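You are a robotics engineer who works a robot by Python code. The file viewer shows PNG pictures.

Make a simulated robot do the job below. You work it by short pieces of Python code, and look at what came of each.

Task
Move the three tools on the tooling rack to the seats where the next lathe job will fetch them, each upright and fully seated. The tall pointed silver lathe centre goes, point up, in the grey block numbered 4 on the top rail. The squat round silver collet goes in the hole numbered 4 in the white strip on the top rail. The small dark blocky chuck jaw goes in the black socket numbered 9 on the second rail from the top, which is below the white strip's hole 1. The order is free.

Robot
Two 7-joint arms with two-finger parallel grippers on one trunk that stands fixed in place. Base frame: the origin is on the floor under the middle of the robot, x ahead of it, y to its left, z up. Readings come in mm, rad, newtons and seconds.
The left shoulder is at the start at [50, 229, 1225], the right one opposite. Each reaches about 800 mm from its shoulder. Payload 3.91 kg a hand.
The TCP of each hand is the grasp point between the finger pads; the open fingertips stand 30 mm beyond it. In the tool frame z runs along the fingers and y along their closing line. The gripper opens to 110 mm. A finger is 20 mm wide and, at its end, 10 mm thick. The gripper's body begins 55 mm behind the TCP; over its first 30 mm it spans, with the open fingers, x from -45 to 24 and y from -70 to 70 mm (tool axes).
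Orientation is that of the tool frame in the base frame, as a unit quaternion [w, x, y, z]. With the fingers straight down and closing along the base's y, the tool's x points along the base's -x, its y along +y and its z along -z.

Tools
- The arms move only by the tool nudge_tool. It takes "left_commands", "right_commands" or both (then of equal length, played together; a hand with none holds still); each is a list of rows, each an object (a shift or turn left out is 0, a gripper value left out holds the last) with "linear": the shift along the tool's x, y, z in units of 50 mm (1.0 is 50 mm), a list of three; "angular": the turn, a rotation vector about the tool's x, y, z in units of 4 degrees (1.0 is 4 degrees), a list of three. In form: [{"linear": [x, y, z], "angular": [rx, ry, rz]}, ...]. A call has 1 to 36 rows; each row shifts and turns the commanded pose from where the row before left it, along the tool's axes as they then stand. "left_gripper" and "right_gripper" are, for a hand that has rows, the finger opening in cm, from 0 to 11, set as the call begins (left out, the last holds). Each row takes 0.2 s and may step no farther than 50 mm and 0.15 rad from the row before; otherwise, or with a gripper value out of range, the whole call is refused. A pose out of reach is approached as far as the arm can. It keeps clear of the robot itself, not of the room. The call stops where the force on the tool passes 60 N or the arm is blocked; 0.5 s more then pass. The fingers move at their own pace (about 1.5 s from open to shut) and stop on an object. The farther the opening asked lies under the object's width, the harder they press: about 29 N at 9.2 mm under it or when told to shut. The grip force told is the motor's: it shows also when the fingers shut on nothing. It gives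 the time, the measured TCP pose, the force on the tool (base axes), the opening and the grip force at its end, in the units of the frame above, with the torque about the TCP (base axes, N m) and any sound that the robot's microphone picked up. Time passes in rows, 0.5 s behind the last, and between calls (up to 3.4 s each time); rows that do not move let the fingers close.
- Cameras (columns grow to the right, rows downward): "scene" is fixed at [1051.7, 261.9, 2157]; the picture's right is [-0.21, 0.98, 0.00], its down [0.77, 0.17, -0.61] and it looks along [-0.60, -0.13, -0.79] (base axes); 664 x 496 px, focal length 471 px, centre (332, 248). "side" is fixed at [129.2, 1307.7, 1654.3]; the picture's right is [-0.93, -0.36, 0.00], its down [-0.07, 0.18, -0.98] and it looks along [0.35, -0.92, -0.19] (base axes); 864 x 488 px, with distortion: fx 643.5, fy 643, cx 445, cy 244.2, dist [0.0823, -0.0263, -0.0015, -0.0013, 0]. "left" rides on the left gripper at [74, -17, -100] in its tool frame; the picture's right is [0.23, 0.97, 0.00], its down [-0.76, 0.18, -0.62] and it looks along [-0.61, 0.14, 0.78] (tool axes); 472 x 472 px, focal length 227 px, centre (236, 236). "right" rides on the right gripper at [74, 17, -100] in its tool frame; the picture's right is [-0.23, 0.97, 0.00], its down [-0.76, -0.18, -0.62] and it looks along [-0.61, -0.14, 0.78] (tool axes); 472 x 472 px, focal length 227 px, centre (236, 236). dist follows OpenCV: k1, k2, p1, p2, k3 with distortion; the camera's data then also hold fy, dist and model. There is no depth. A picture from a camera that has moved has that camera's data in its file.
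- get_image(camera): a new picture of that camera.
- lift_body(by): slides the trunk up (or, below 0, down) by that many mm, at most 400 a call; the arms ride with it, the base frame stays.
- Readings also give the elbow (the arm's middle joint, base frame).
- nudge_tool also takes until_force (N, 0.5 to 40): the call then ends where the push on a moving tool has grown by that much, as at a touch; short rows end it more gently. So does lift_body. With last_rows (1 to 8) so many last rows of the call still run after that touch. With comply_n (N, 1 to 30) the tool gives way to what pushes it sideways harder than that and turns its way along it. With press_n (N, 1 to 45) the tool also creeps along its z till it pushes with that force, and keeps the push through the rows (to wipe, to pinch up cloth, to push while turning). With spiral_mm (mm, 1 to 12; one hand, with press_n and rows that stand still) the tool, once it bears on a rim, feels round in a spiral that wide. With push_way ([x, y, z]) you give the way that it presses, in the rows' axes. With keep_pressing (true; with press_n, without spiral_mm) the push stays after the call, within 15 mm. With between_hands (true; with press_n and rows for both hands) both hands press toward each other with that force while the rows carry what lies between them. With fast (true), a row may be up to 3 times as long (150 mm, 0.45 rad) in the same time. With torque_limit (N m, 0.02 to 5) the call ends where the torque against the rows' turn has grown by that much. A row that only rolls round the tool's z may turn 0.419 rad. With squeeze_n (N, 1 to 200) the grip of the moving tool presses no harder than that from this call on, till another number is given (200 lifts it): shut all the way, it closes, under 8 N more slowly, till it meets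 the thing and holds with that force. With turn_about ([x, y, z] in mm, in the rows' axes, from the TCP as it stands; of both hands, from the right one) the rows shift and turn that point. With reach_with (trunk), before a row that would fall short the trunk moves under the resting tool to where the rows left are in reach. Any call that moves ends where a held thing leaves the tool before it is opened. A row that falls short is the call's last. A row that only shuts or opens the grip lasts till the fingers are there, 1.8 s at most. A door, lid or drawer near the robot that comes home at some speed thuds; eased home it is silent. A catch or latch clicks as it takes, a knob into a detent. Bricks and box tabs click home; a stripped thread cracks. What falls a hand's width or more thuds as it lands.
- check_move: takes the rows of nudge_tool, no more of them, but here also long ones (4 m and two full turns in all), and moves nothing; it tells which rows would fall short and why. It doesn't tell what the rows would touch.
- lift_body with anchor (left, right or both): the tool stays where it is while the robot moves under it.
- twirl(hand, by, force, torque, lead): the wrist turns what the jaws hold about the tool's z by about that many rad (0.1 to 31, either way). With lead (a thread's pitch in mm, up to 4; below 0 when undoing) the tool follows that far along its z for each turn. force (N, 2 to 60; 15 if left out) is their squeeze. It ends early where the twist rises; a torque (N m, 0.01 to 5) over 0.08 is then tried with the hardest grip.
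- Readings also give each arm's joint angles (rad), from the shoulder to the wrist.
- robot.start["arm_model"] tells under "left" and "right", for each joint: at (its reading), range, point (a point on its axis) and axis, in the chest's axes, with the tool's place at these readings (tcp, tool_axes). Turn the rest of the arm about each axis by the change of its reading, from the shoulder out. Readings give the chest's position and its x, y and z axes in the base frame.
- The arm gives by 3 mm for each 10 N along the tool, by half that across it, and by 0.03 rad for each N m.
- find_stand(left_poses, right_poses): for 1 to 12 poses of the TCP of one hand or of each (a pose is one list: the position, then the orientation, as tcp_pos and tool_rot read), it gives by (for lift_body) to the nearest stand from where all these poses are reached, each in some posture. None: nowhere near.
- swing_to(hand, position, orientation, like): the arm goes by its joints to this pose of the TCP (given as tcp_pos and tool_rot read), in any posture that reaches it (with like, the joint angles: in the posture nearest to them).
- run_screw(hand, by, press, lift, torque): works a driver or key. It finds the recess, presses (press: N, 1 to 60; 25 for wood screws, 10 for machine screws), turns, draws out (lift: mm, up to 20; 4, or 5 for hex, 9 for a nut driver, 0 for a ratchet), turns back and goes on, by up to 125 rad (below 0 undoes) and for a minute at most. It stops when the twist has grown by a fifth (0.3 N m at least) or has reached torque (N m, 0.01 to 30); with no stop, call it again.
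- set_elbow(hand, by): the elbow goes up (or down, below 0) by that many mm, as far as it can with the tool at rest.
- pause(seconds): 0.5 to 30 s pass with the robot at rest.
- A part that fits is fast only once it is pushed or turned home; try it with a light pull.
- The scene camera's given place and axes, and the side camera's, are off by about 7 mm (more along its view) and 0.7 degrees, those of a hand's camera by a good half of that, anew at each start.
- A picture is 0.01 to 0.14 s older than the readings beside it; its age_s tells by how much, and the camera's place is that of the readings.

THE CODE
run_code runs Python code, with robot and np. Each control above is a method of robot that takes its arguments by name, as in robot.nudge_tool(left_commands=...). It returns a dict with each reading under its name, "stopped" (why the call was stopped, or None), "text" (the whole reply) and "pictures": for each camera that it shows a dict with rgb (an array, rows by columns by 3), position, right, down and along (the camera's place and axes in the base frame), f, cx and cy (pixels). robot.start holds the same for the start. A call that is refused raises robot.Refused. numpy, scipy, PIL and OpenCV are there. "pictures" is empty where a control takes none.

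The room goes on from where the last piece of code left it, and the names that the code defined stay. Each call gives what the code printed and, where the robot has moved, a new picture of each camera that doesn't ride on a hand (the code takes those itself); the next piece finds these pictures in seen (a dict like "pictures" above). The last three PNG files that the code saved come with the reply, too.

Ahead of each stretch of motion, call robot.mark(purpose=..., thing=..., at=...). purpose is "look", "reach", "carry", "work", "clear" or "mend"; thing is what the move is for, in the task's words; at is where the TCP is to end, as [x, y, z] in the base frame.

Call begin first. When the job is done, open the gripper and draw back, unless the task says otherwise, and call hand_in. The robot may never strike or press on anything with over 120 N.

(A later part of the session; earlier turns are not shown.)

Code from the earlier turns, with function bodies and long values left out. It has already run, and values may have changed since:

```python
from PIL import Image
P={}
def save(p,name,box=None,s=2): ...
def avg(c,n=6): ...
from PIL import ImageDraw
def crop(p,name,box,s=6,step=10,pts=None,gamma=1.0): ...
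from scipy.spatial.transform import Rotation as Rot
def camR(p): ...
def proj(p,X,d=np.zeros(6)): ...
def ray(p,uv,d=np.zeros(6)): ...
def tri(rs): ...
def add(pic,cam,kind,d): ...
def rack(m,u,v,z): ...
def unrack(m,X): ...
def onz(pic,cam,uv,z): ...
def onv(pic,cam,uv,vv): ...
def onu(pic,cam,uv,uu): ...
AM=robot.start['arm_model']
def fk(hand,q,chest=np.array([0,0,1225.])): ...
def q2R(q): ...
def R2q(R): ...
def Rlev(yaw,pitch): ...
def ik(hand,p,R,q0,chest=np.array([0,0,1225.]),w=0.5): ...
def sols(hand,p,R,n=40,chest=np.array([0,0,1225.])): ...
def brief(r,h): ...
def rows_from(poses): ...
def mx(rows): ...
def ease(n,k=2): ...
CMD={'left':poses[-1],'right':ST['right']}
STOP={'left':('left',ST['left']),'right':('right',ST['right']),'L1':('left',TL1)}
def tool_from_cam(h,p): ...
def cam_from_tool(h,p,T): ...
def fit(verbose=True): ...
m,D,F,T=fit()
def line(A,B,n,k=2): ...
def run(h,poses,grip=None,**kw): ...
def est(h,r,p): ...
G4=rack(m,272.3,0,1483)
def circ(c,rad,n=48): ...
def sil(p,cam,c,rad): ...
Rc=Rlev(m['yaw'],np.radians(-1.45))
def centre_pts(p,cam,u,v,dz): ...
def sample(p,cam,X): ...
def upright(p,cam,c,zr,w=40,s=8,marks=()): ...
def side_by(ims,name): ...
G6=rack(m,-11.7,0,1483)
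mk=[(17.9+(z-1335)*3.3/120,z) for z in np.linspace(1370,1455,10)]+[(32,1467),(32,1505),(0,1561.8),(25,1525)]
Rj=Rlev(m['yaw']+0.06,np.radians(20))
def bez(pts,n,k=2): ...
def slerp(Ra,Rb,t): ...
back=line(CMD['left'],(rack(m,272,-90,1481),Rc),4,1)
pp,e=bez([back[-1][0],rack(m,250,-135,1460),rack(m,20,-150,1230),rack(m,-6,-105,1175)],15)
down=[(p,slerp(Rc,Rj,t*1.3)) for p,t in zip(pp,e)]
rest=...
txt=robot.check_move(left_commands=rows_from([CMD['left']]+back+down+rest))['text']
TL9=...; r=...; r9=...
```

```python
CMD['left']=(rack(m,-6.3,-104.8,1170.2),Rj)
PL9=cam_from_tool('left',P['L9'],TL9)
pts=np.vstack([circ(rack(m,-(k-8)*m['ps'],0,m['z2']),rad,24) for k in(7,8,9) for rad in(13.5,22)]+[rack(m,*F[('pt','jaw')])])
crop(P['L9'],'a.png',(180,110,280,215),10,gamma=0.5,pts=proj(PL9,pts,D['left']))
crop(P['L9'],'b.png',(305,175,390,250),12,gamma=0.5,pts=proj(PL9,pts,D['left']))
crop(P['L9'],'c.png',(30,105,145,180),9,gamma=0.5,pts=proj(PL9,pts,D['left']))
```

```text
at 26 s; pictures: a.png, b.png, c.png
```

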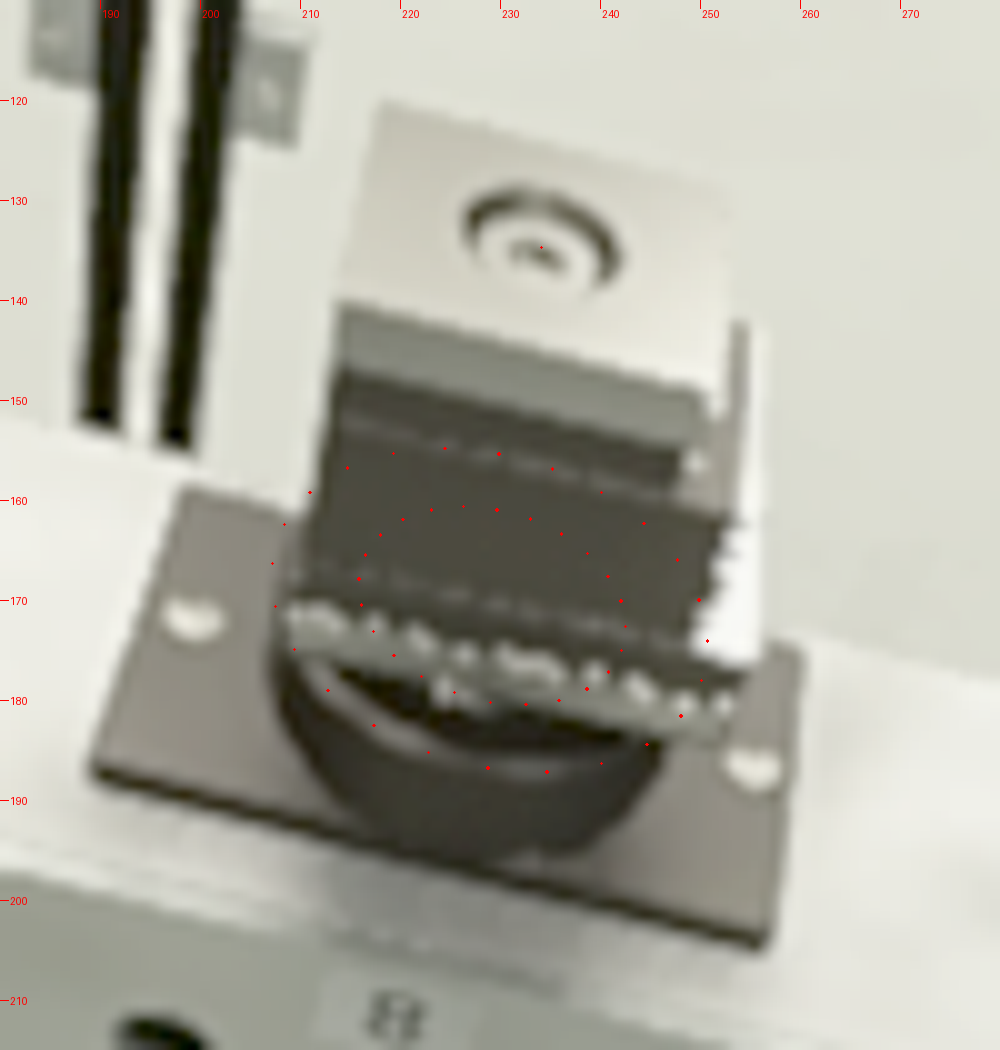

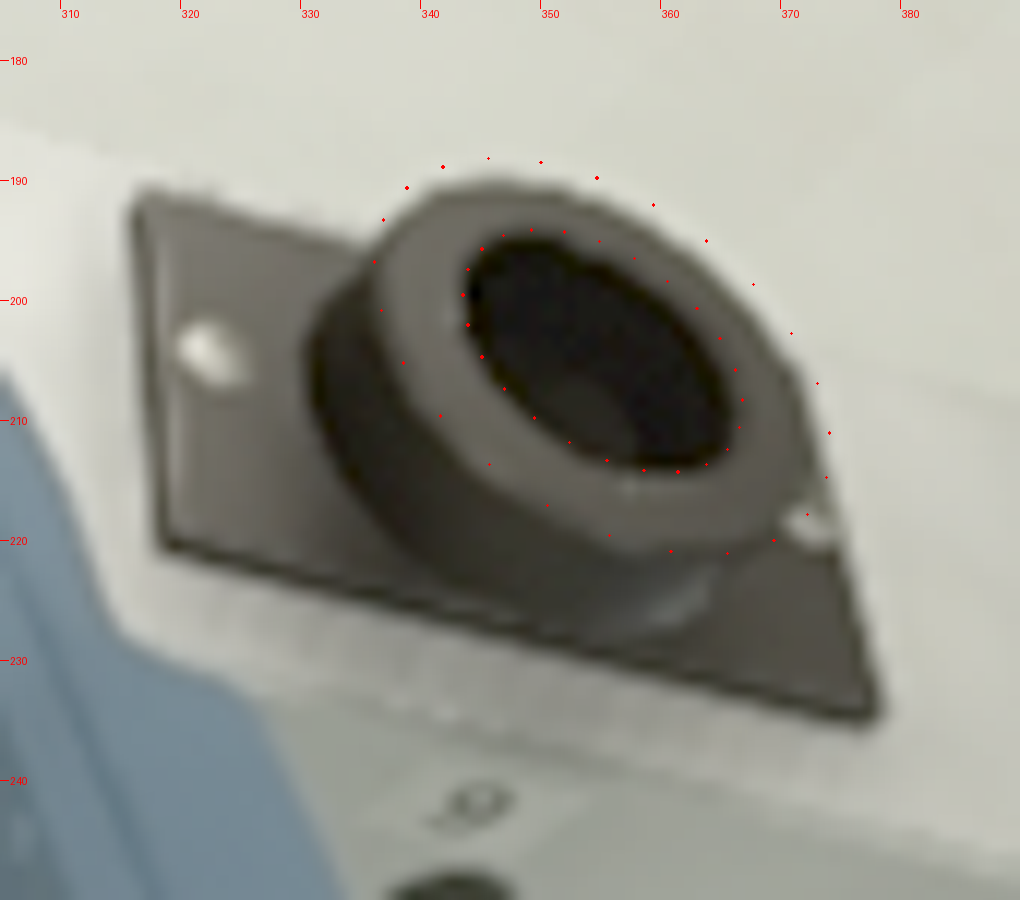

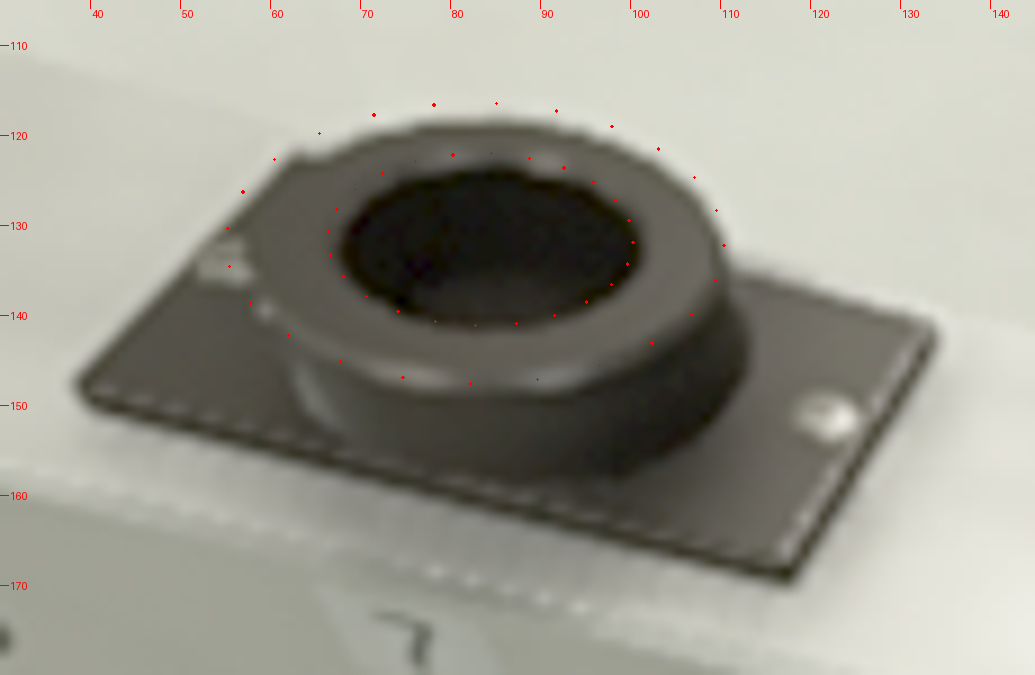

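```python
STOP['L9']=('left',(np.array(r9['left_tcp_pos']),q2R(r9['left_tool_rot'])))
def ecorr(p,cam,c,rad,uv):
    e=proj(p,circ(c,rad,90),D[cam]); return np.array(uv)-((e.max(0)+e.min(0))/2-proj(p,c,D[cam])[0])
add('L9','left','sock',{9:ecorr(PL9,'left',rack(m,-138,0,m['z2']),13,(305+599/12,175+354/12)),7:ecorr(PL9,'left',rack(m,138,0,m['z2']),13,(30+491/9,105+249/9))})
add('L9','left','sock3',{8:(494/2.4,616/2.4),9:(674/2.4,657/2.4)})
add('L9','left','pt',{'k8+':(199.3,171.9),'k8-':(255.3,186.8),'k9+':(322.7,204.5),'k7-':(121.8,151.3)})
add('scene','scene','pt',{'k8+':(381,380.1),'k8-':(355.1,378.3),'k9+':(321.5,375.4),'k7-':(414.6,382.4)})
add('left','left','pt',{'k8+':(236.3,220.3),'k8-':(211,218.3),'k9+':(178.1,215.9),'k7-':(268,222.6)})
add('side','side','pt',{'k8+':(401.3,415.7),'k9+':(421.2,385.7)})
m,D,F,T=fit()
PL9=cam_from_tool('left',P['L9'],T['L9']); P['L9f']=PL9
zt=F[('pt','jaw')][2]
c=[onz('L9f','left',q,zt) for q in [(218,120),(213.8,140),(250.8,149),(253.3,129.3)]]; print(np.array(c))
print('yaw',np.degrees(np.arctan2(c[2][1]-c[1][1],c[1][0]-c[2][0])),np.degrees(np.arctan2(c[3][1]-c[0][1],c[0][0]-c[3][0])),np.degrees(np.arctan2(c[0][0]-c[1][0],c[0][1]-c[1][1])))
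def face(p,cam,vv,s=12):
    uu=30-(np.arange(60*s)+.5)/s; z=1165-(np.arange(60*s)+.5)/s
    U,Z=np.meshgrid(uu,z); X=rack(m,U+0.06*vv,vv-0.06*U,Z).transpose(1,2,0)
    im=Image.fromarray((255*(sample(p,cam,X)/255)**0.5).astype(np.uint8)); d=ImageDraw.Draw(im)
    for a in range(-25,30,5): d.text(((30-a)*s,10),str(a),fill=(255,0,0)); d.line([((30-a)*s,0),((30-a)*s,9)],fill=(255,0,0))
    for a in range(1110,1165,5): d.text((12,(1165-a)*s-5),str(a),fill=(255,0,0)); d.line([(0,(1165-a)*s),(9,(1165-a)*s)],fill=(255,0,0))
    return im
side_by([face(PL9,'left',-14.5),face(P['scene'],'scene',14.5)],'a.png')
```

```text
res scene ('bc', '4b-') [0.81 0.99]
res side ('sock3', 9) [0.67 0.5 ]
res side ('hole', 1) [-0.66  0.12]
res side ('bc', '4b-') [ 1.51 -0.53]
res L9 ('sock3', 8) [0.74 0.38]
cost 95.17312327257011 370
{'x0': (618.5817, 0.594), 'y0': (255.788, 0.427), 'yaw': (0.1399, 0.001), 'ps': (138.4806, 0.278), 'z2': (1115.528, 0.733), 'z3': (913.272, 1.156), 'vb': (0.0074, 0.459), 'zb': (1366.8485, 0.503), 'vh': (4.3622, 0.481), 'zh': (1350.8401, 0.558)}
scene [ 4.55  0.37 -5.34] [-0.19 -0.08  0.03]
side [-0.5  -3.04  7.84] [-0.43 -0.13 -0.36]
left [ 0.57 -0.32 -0.78] [-0.21  0.28  0.12]
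right [ 0.12  0.68 -3.77] [ 0.24 -0.38 -0.05]
('bc', '4b-') [ 233.87   30.66 1366.81] [ 616.32  491.65 1366.81]
('bc', '5f+') [ 167.37  -28.62 1366.87] [ 566.9   417.53 1366.87]
('bc', '6f+') [  27.74  -28.94 1366.85] [ 586.06  279.22 1366.85]
('bc', '6f-') [ -51.09  -28.84 1366.83] [ 597.15  201.18 1366.83]
('blk', 3) [ 412.06    0.05 1366.86] [ 561.16  663.83 1366.86]
('blk', 4) [ 273.09    0.04 1366.85] [ 580.53  526.22 1366.85]
('blk', 5) [ 127.58    0.   1366.85] [ 600.79  382.12 1366.85]
('blk', 6) [ -11.58   -0.06 1366.86] [ 620.13  244.32 1366.86]
('hc', 'b') [-111.24   44.75 1350.85] [ 678.4   151.88 1350.85]
('hc', 'f') [-111.68  -32.07 1350.85] [ 602.4   140.72 1350.85]
('hole', 1) [-166.55    4.29 1350.84] [ 646.06   91.46 1350.84]
('hole', 4) [-468.71    4.41 1350.84] [ 688.32 -207.72 1350.84]
('hole', 5) [-573.48    4.38 1350.83] [ 702.91 -311.48 1350.83]
('hole', 6) [-677.39    4.37 1350.84] [ 717.39 -414.37 1350.84]
('pt', 'collet') [-267.87    4.47 1385.53] [ 660.37   -8.84 1385.53]
('pt', 'jaw') [   3.63   -0.29 1154.85] [ 617.79  259.34 1154.85]
('pt', 'k7-') [ 107.1    -0.16 1104.58] [ 603.48  361.82 1104.58]
('pt', 'k8+') [  29.75   -0.13 1104.03] [ 614.3   285.23 1104.03]
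('pt', 'k8-') [ -30.62   -0.08 1104.09] [ 622.77  225.46 1104.09]
('pt', 'k9+') [-108.3    -0.54 1104.31] [ 633.15  148.47 1104.31]
('pt', 's5+') [ 158.32   -0.06 1367.87] [ 596.44  412.55 1367.87]
('pt', 's6+') [  18.98   -0.28 1367.96] [ 615.66  274.54 1367.96]
('pt', 's6-') [ -42.69    0.57 1367.88] [ 625.11  213.59 1367.88]
('pt', 'tip') [ -11.78   -0.14 1561.85] [ 620.09  244.11 1561.85]
left [ 385.57  228.22 1453.53] read [ 385.1  229.9 1453.8] cam [ 386.18  227.6  1452.99] [-0.02  0.01  0.02]
right [ 386.11 -229.24 1453.23] read [ 386.  -228.3 1452.8] cam [ 386.23 -230.21 1453.52] [-0.   -0.02 -0.  ]
L1 [ 488.68  223.47 1479.81] read [ 488.4  224.  1480.7] cam [ 488.51  222.3  1480.15] [-0.03 -0.13 -0.  ]
L9 [ 515.53  234.29 1169.89] read [ 515.7  234.3 1170. ] cam [ 515.7   233.95 1169.07] [ 0.14 -0.1   0.03]
[[  20.6    15.41 1154.85]
 [  19.13  -12.99 1154.85]
 [ -12.17  -11.13 1154.85]
 [ -11.78   17.02 1154.85]]
yaw 3.403140716873484 2.8475464505055452 2.9561716017015005
at 26 s; pictures: a.png
```

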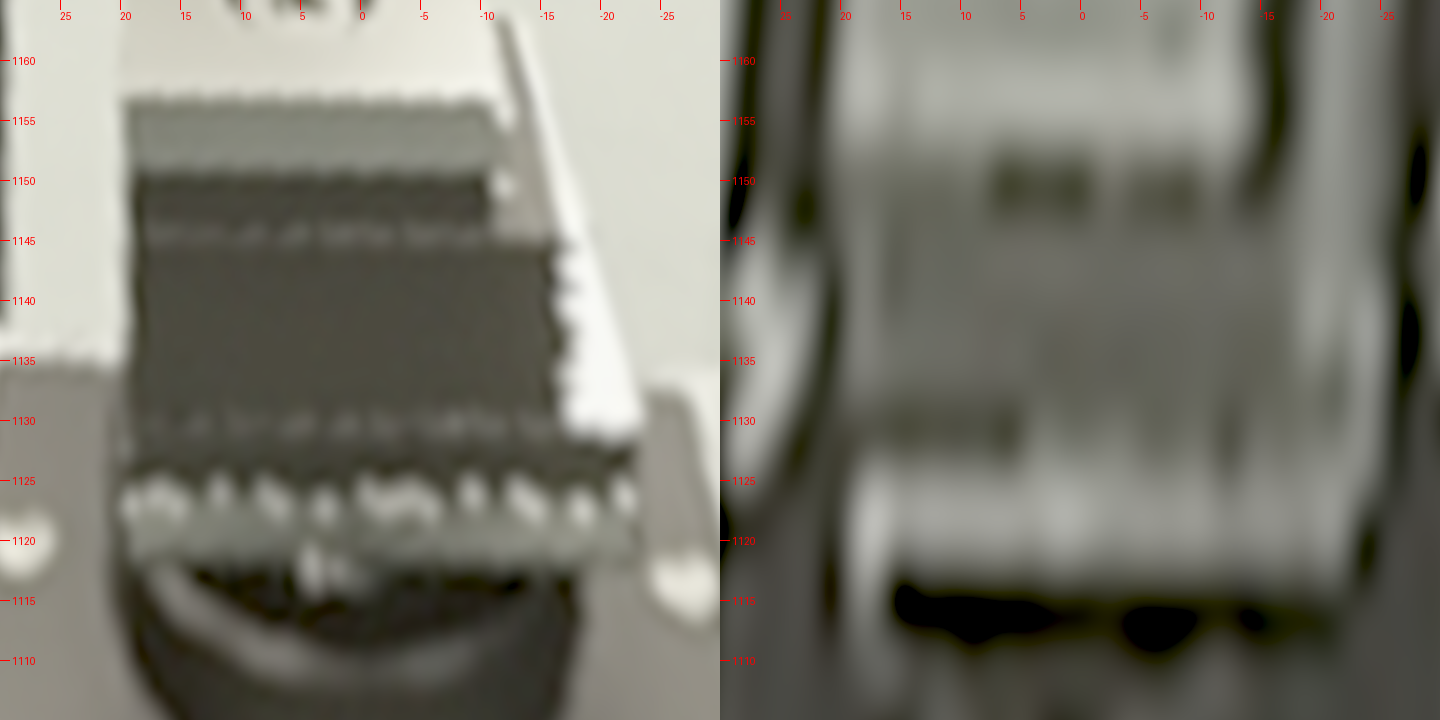

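```python
GJ=rack(m,-1.0,-8,1135.3)
robot.mark(purpose='reach',thing='chuck jaw',at=GJ.tolist())
r=run('left',line(CMD['left'],(GJ,Rj),7),grip=6.0)
P['L10']=avg('left',3); TL10=est('left',r,P['L10']); crop(P['L10'],'l.png',(100,100,400,330),4,step=20,gamma=0.6)
P['D10']=avg('side');crop(P['D10'],'a.png',(360,310,500,430),7,gamma=0.6)
P['S10']=avg('scene');crop(P['S10'],'b.png',(285,345,405,405),9,gamma=0.6)
```

```text
t 28.2 stopped None
 pos [ 610.7  253.6 1135.7] rack [  -1.07   -8.11 1135.7 ] rot err(deg, base) [-3.51 19.77  3.17]
 F [-0.7, -1.0, 0.1] T [0.02, -0.01, -0.01] gap 59.8 grip 0.0 q [1.899, 0.84, -2.07, 1.902, -2.759, 1.115, 1.751] chest [-0.3, -1.4, 1227.0]
 cmd [ 610.8   253.68 1135.3 ] [  -1.    -8.  1135.3]
   read [  -1.07   -8.11 1135.7 ] [-0.17  0.05 -0.17]
   cam [  -2.34   -8.57 1134.58] [-0.19  0.07 -0.17]
   fk [  -0.22   -7.92 1136.78] [-0.27  0.12  0.  ]
at 28 s; pictures: scene, side, l.png, a.png, b.png
```

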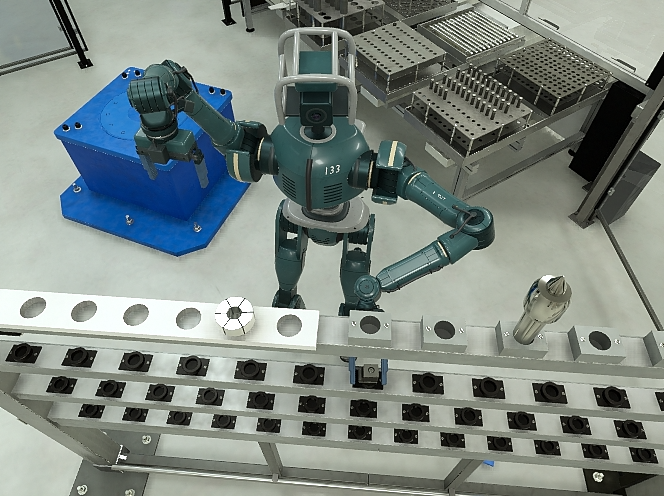

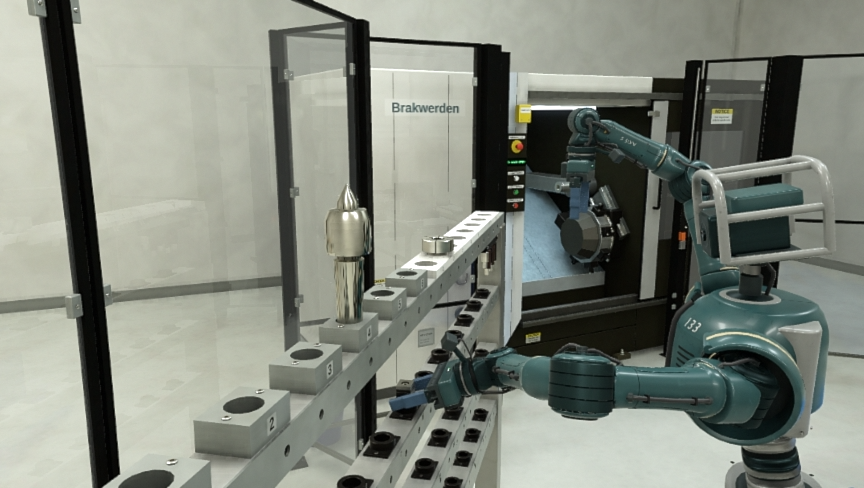

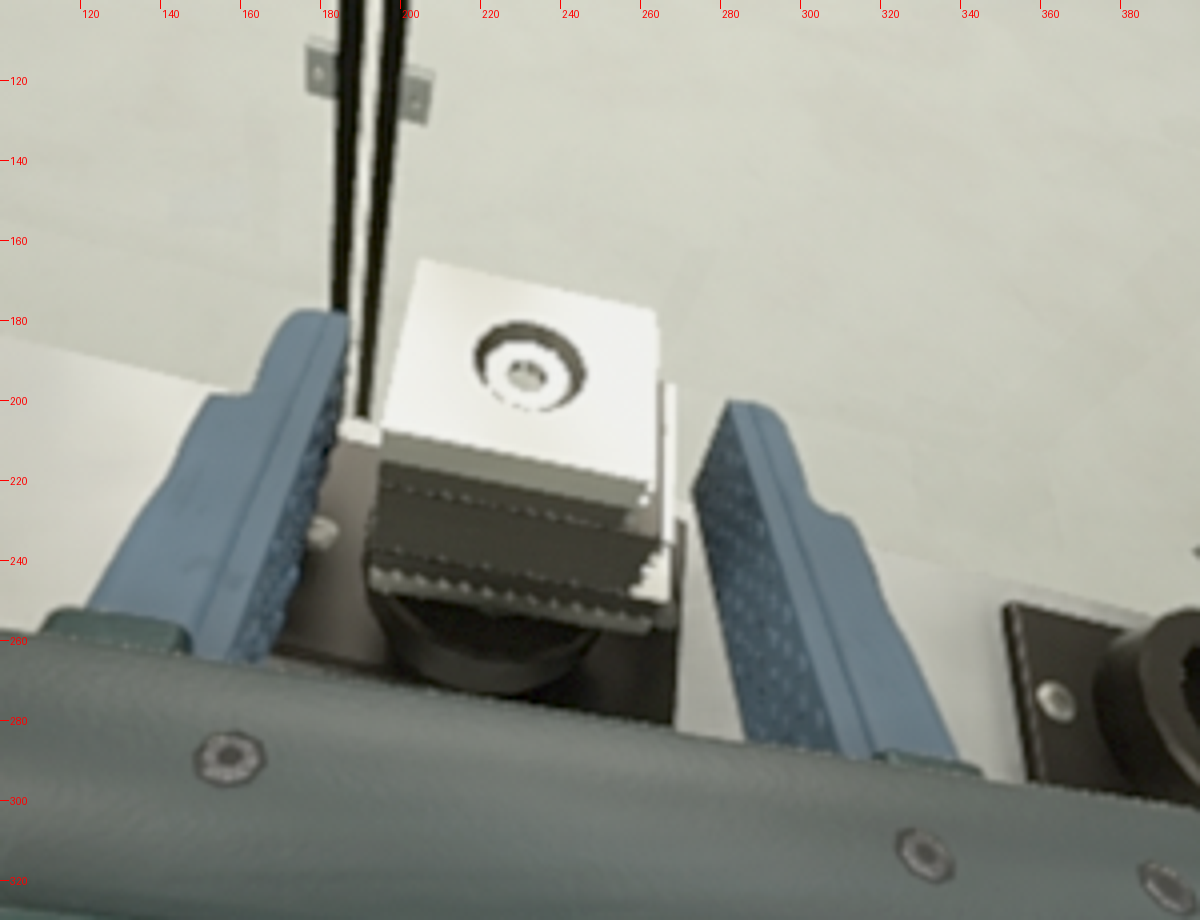

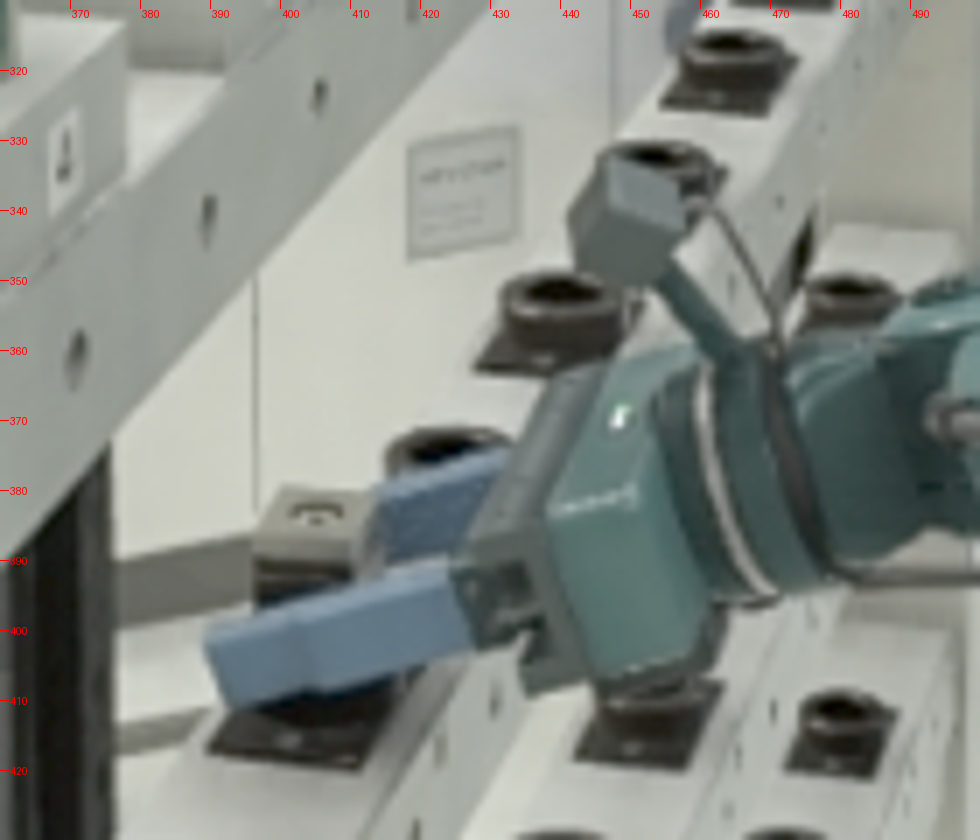

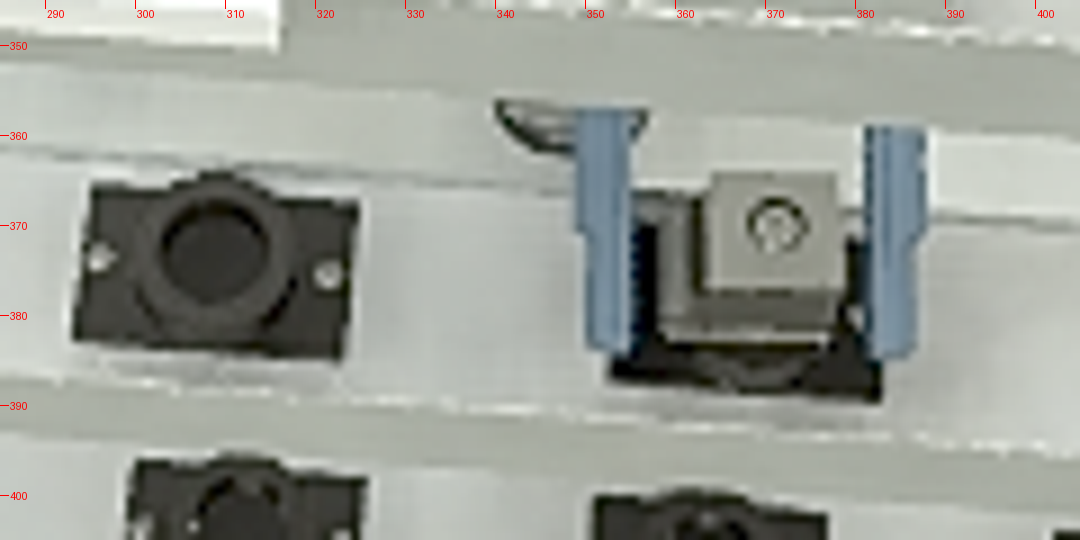

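```python
r=run('left',[CMD['left']],grip=0)
P['L11']=avg('left',3); TL11=est('left',r,P['L11']); crop(P['L11'],'l.png',(100,100,400,330),4,step=20,gamma=0.6)
P['D11']=avg('side');P['S11']=avg('scene')
```

```text
t 29.3 stopped None
 pos [ 610.8  254.  1135.6] rack [  -0.69   -7.96 1135.6 ] rot err(deg, base) [-3.43 19.78  3.25]
 F [0.2, -0.2, -0.1] T [0.01, 0.04, -0.03] gap 43.8 grip 28.7 q [1.899, 0.84, -2.068, 1.902, -2.759, 1.115, 1.749] chest [-0.3, -1.2, 1227.0]
 cmd [ 610.8   253.68 1135.3 ] [  -1.    -8.  1135.3]
   read [  -0.69   -7.96 1135.6 ] [-0.07  0.06 -0.11]
   cam [  -2.02   -8.43 1134.57] [-0.16  0.08 -0.19]
   fk [  -0.6    -7.82 1137.58] [-0.24  0.06 -0.06]
at 29 s; pictures: scene, side, l.png
```

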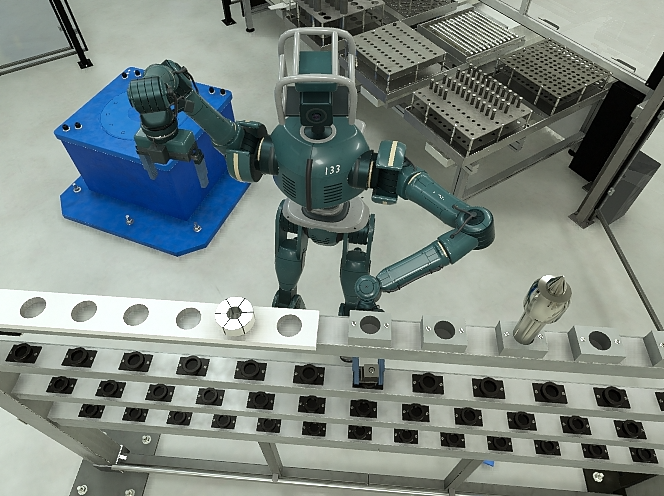

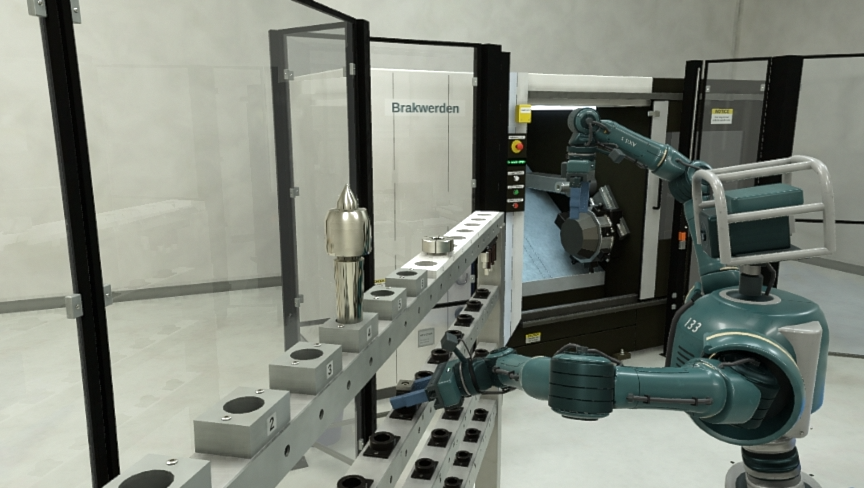

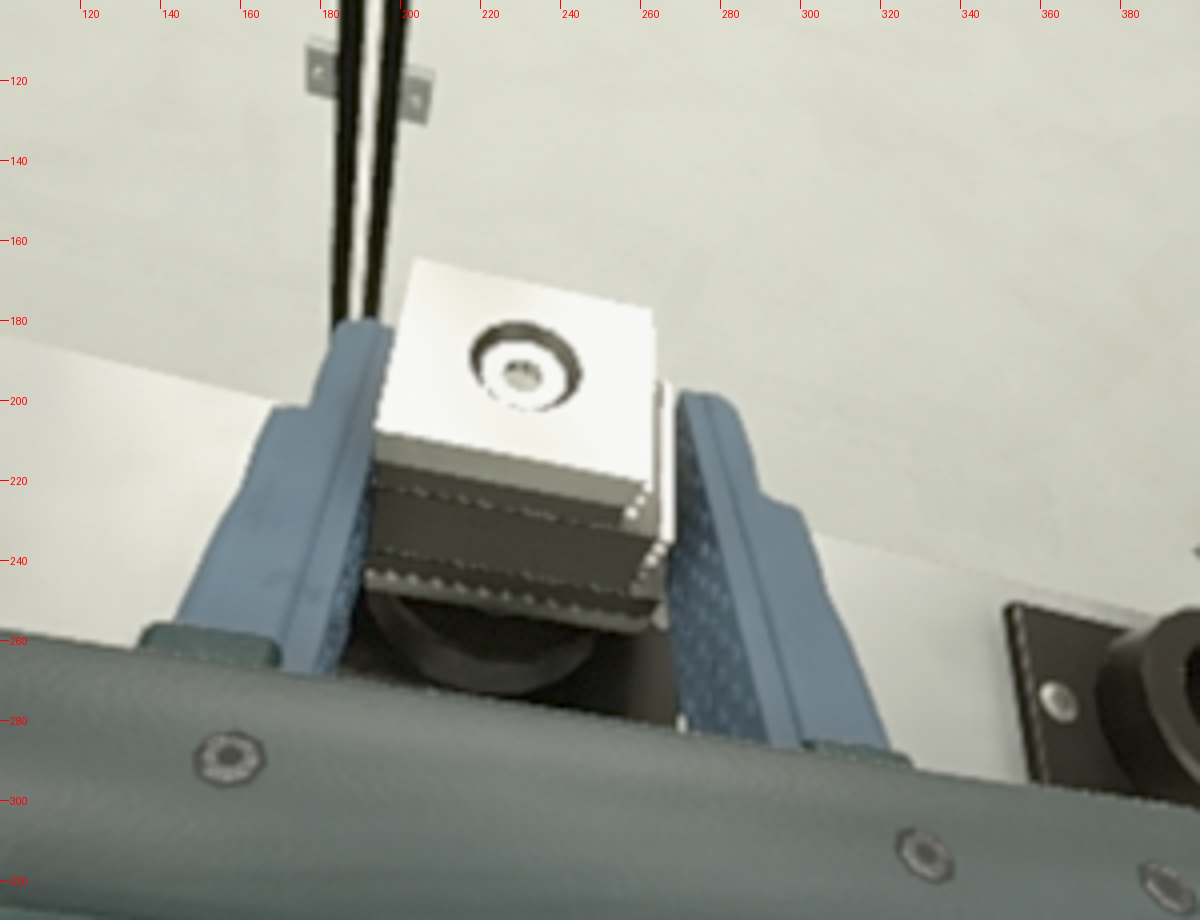

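```python
GJ9=rack(m,-1.0-138.4-0.4,-8,1135.3)
robot.mark(purpose='carry',thing='chuck jaw',at=GJ9.tolist())
r=run('left',line(CMD['left'],(GJ+[0,0,30],Rj),5))
P['L12']=avg('left',3); TL12=est('left',r,P['L12']); crop(P['L12'],'l.png',(100,100,400,330),4,step=20,gamma=0.6)
P['D12']=avg('side');crop(P['D12'],'a.png',(370,345,450,425),12,gamma=0.6)
P['S12']=avg('scene');crop(P['S12'],'b.png',(285,345,405,405),9,gamma=0.6)
```

```text
t 30.6 stopped None
 pos [ 610.5  254.3 1165.5] rack [  -0.35   -8.21 1165.5 ] rot err(deg, base) [-3.61 19.99  3.08]
 F [-0.3, -0.4, -3.6] T [-0.01, 0.01, -0.02] gap 43.8 grip 29.2 q [1.951, 0.853, -2.035, 1.906, -2.679, 1.119, 1.676] chest [-0.0, -1.1, 1227.0]
 cmd [ 610.8   253.68 1165.3 ] [  -1.    -8.  1165.3]
   read [  -0.35   -8.21 1165.5 ] [-0.28  0.26 -0.25]
   cam [  -0.71   -8.94 1165.54] [-0.19  0.19 -0.04]
   fk [   0.46   -7.98 1166.96] [-0.2   0.16 -0.02]
at 31 s; pictures: scene, side, l.png, a.png, b.png
```

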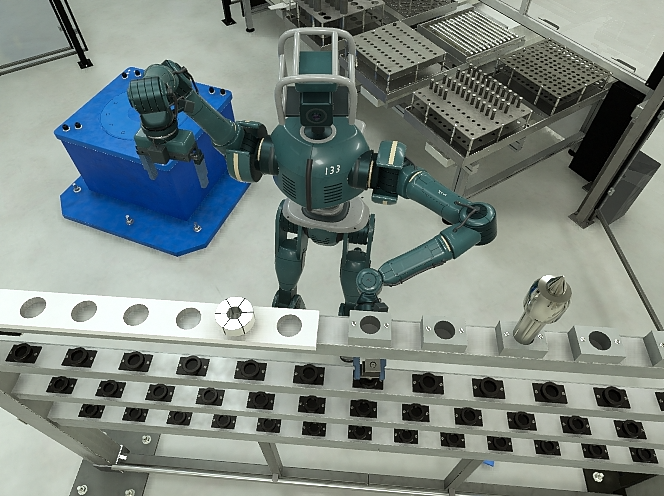

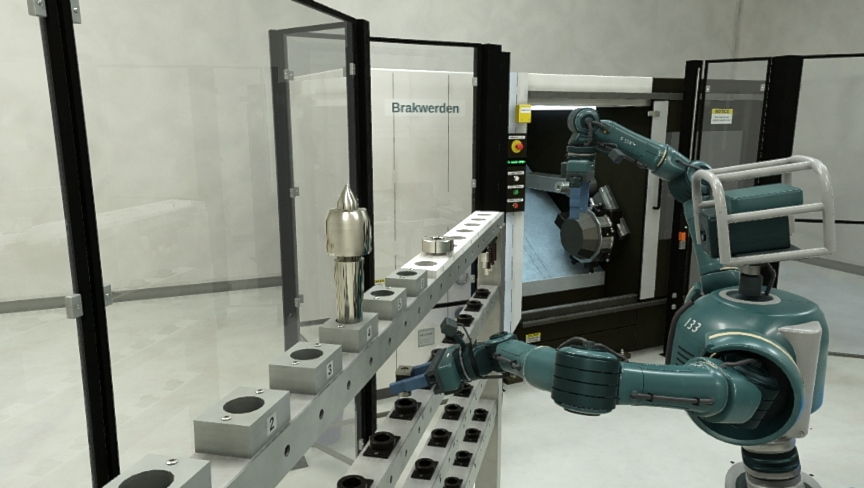

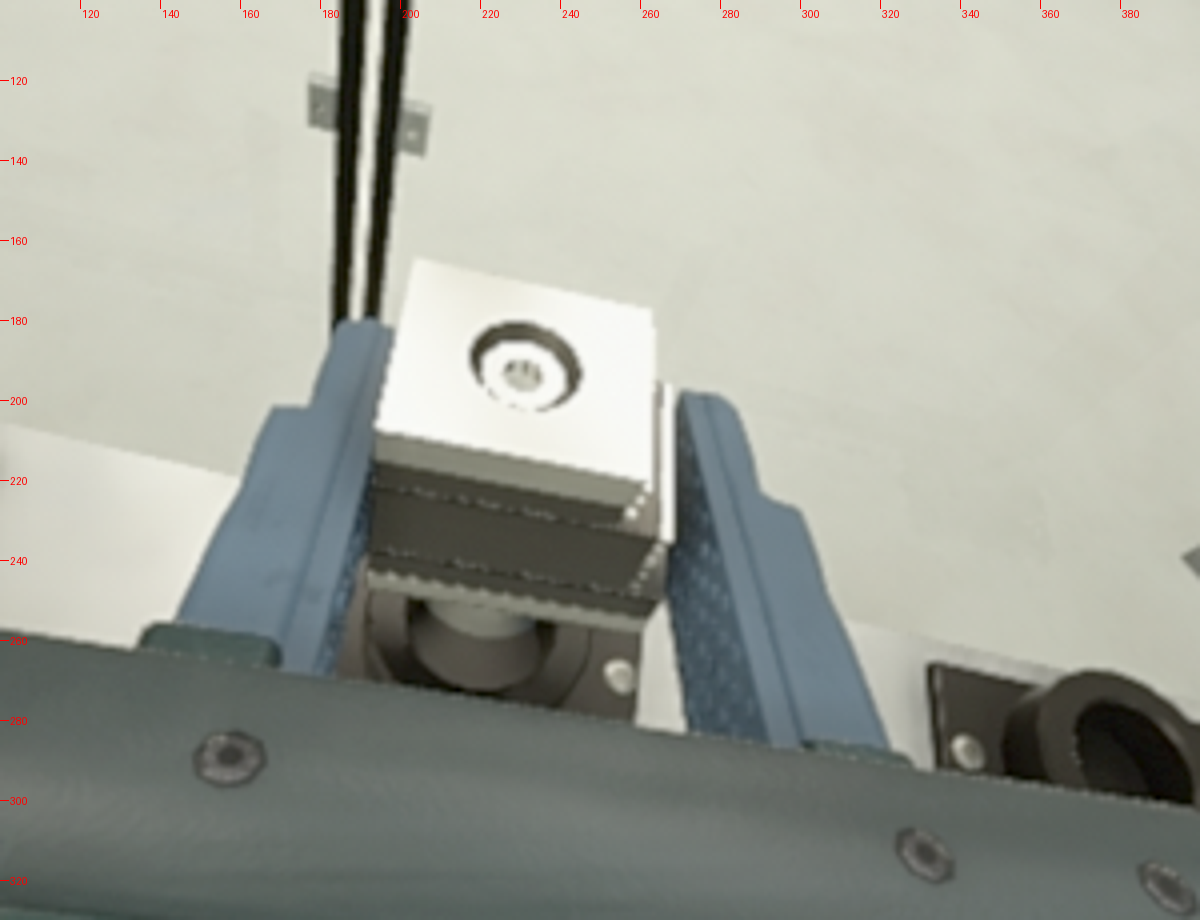

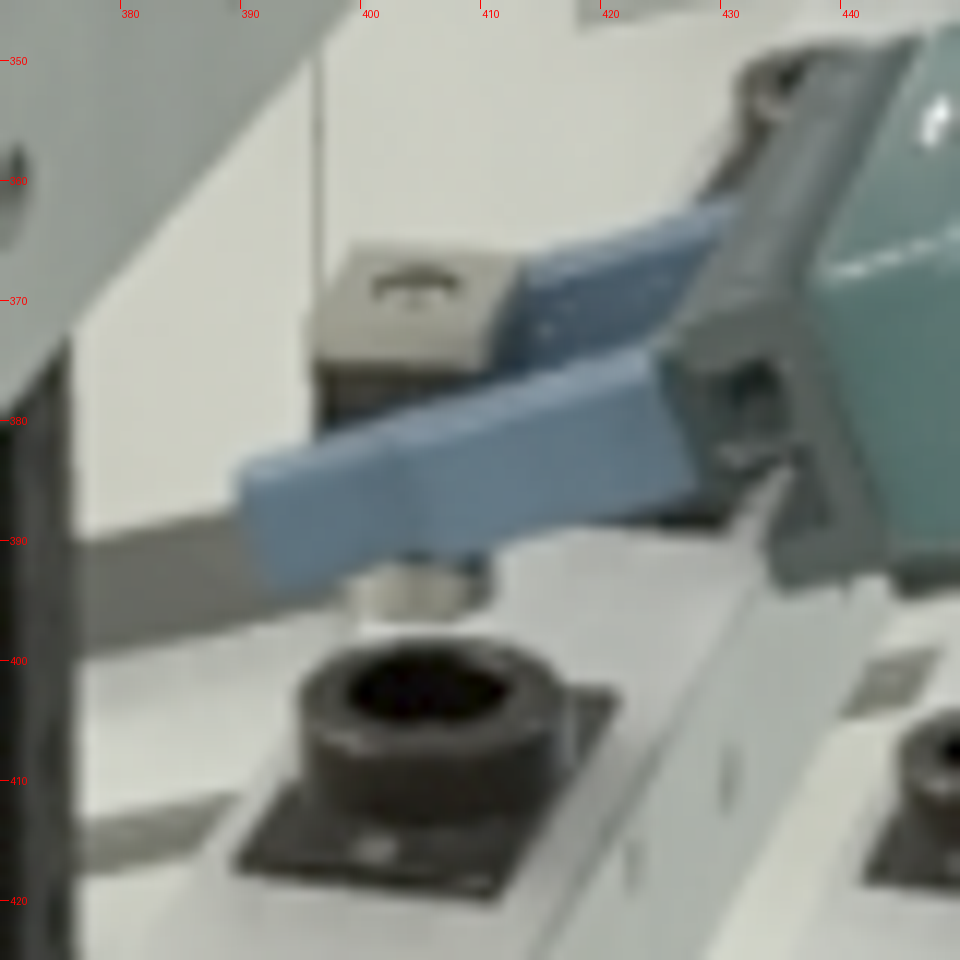

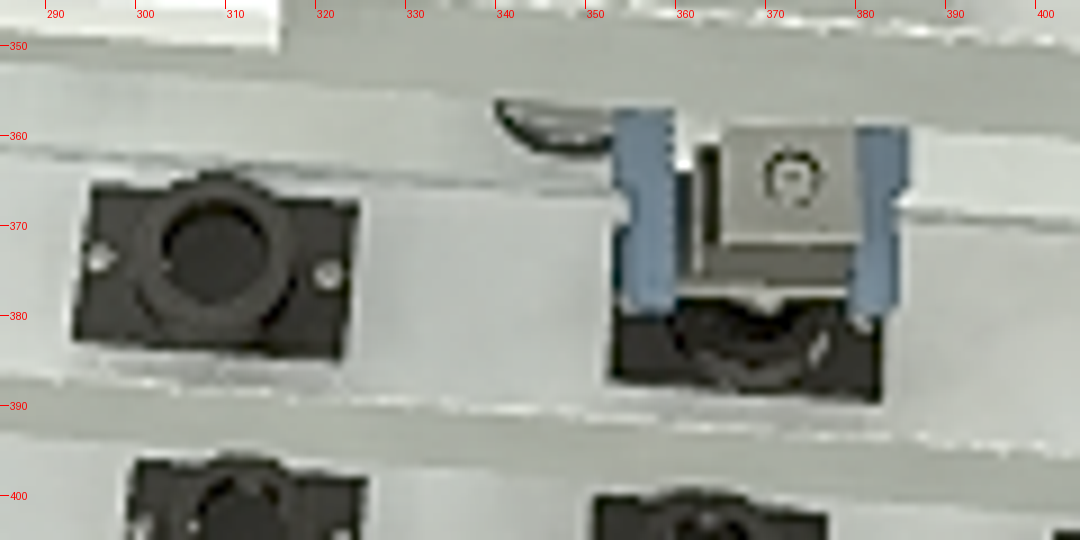

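```python
A=CMD['left']; B=(GJ9+[0,0,19],Rj); n=8
poses=[(np.array([p[0],p[1],A[0][2]+(B[0][2]-A[0][2])*((i+1)/n)**4]),R) for i,(p,R) in enumerate(line(A,B,n,2))]
r=run('left',poses)
P['L13']=avg('left',5); TL13=est('left',r,P['L13'])
PL13=cam_from_tool('left',P['L13'],TL13);PL12=cam_from_tool('left',P['L12'],TL12);PL11=cam_from_tool('left',P['L11'],TL11)
def sp(k): return np.vstack([circ(rack(m,-(k-8)*m['ps'],0,m['z2']),rad,24) for rad in(12.8,21.3)]+[rack(m,-(k-8)*m['ps']+s*30.2,0,1104.1) for s in(1,-1)])
crop(P['L13'],'l.png',(170,215,290,295),9,gamma=0.5,pts=proj(PL13,sp(9),D['left']))
crop(P['L12'],'l2.png',(170,215,290,295),9,gamma=0.5,pts=proj(PL12,sp(8),D['left']))
P['D13']=avg('side');crop(P['D13'],'a.png',(390,325,470,405),12,gamma=0.6,pts=proj(P['side'],sp(9),D['side']))
P['S13']=avg('scene')
```

```text
t 32.7 stopped None
 pos [ 630.1  116.3 1154.3] rack [-139.73   -8.05 1154.3 ] rot err(deg, base) [-3.49 19.51  3.48]
 F [0.7, -0.1, -4.6] T [-0.05, 0.01, 0.02] gap 43.8 grip 29.5 q [1.859, 0.431, -1.96, 1.705, -2.618, 1.306, 1.791] chest [0.1, -0.2, 1225.7]
 cmd [ 630.16  116.24 1154.3 ] [-139.8   -8.  1154.3]
   read [-139.73   -8.05 1154.3 ] [-0.09 -0.2   0.14]
   cam [-140.29   -7.74 1153.89] [-0.13 -0.18  0.  ]
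   fk [-139.79   -7.63 1155.57] [-0.02 -0.19 -0.01]
at 33 s; pictures: scene, side, l.png, l2.png, a.png
```

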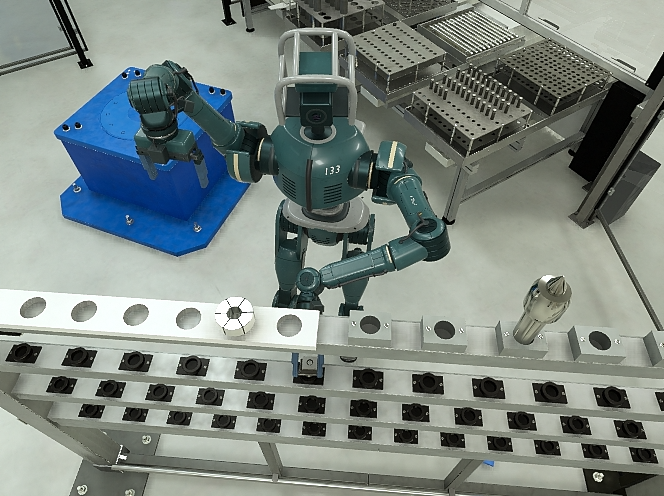

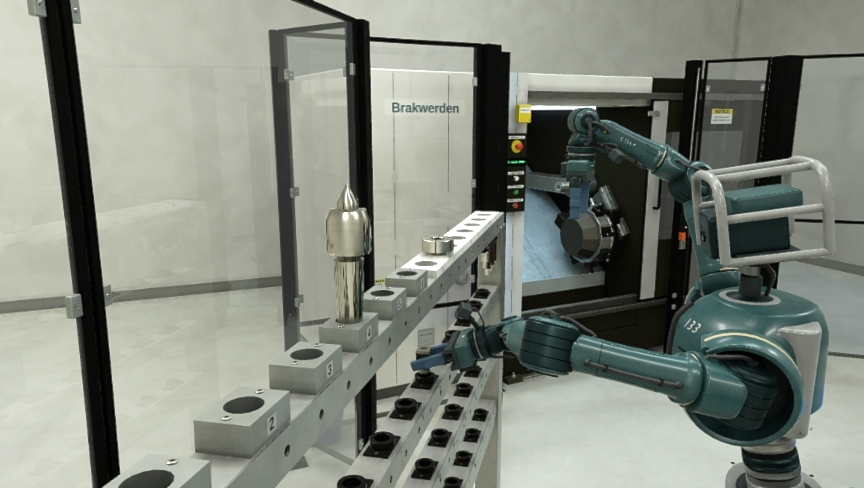

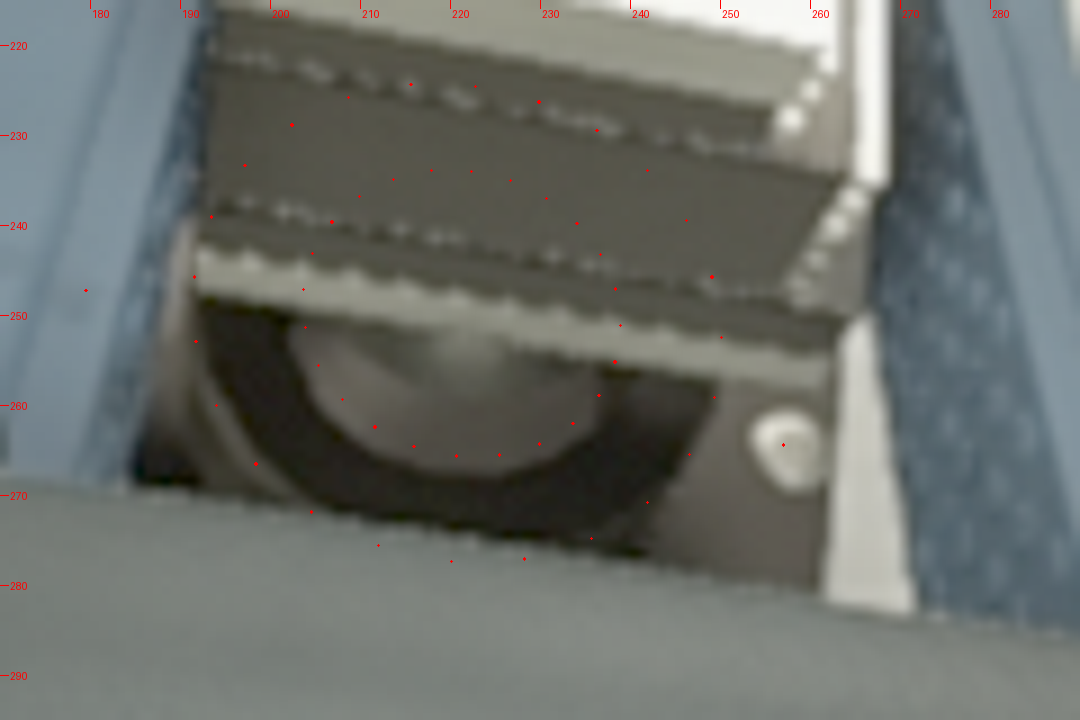

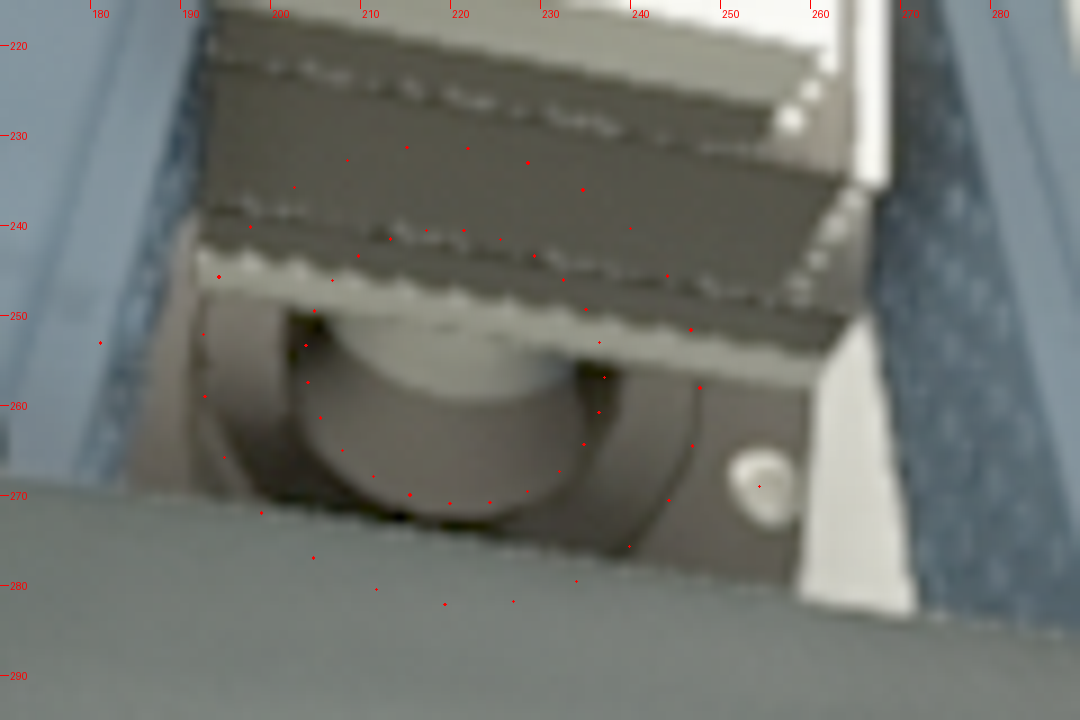

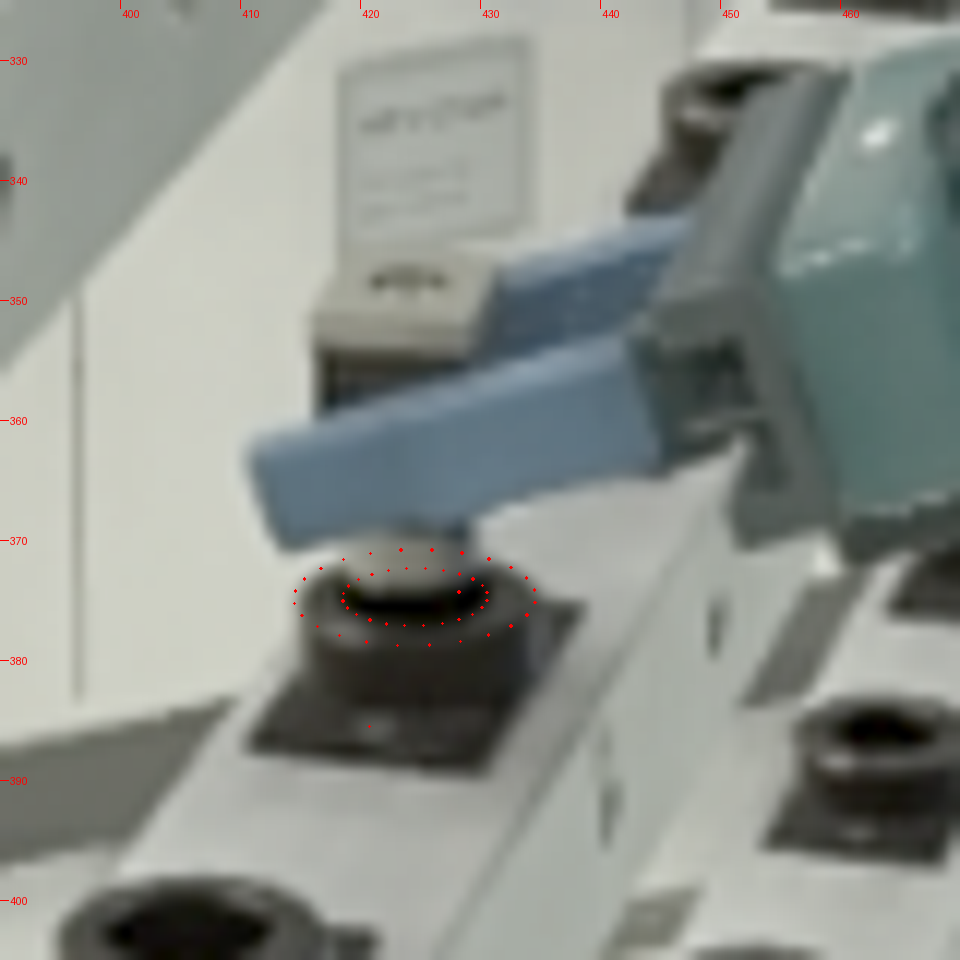

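```python
poses=[(rack(m,-139.8,-8.5,z),Rj) for z in [1152,1149,1146,1143,1140,1137.5,1135.5,1134,1132.5,1131]]
r=run('left',poses,until_force=10)
P['L14']=avg('left',3); TL14=est('left',r,P['L14']); crop(P['L14'],'l.png',(100,100,400,330),4,step=20,gamma=0.6)
P['D14']=avg('side');crop(P['D14'],'a.png',(390,325,470,405),12,gamma=0.6)
```

```text
t 34.9 stopped None
 pos [ 630.1  117.2 1136.4] rack [-138.84   -7.92 1136.4 ] rot err(deg, base) [-3.46 19.11  3.31]
 F [1.7, -0.4, 5.1] T [0.01, 0.0, -0.02] gap 43.8 grip 29.0 q [1.831, 0.422, -1.988, 1.705, -2.662, 1.304, 1.836] chest [0.6, 0.4, 1226.6]
 cmd [ 629.66  116.17 1131.  ] [-139.8   -8.5 1131. ]
   read [-138.84   -7.92 1136.4 ] [-0.07 -0.61 -0.02]
   cam [-140.44   -8.59 1134.86] [-0.06 -0.72 -0.08]
   fk [-140.33   -8.08 1137.73] [-0.01 -0.61 -0.12]
at 35 s; pictures: scene, side, l.png, a.png
```

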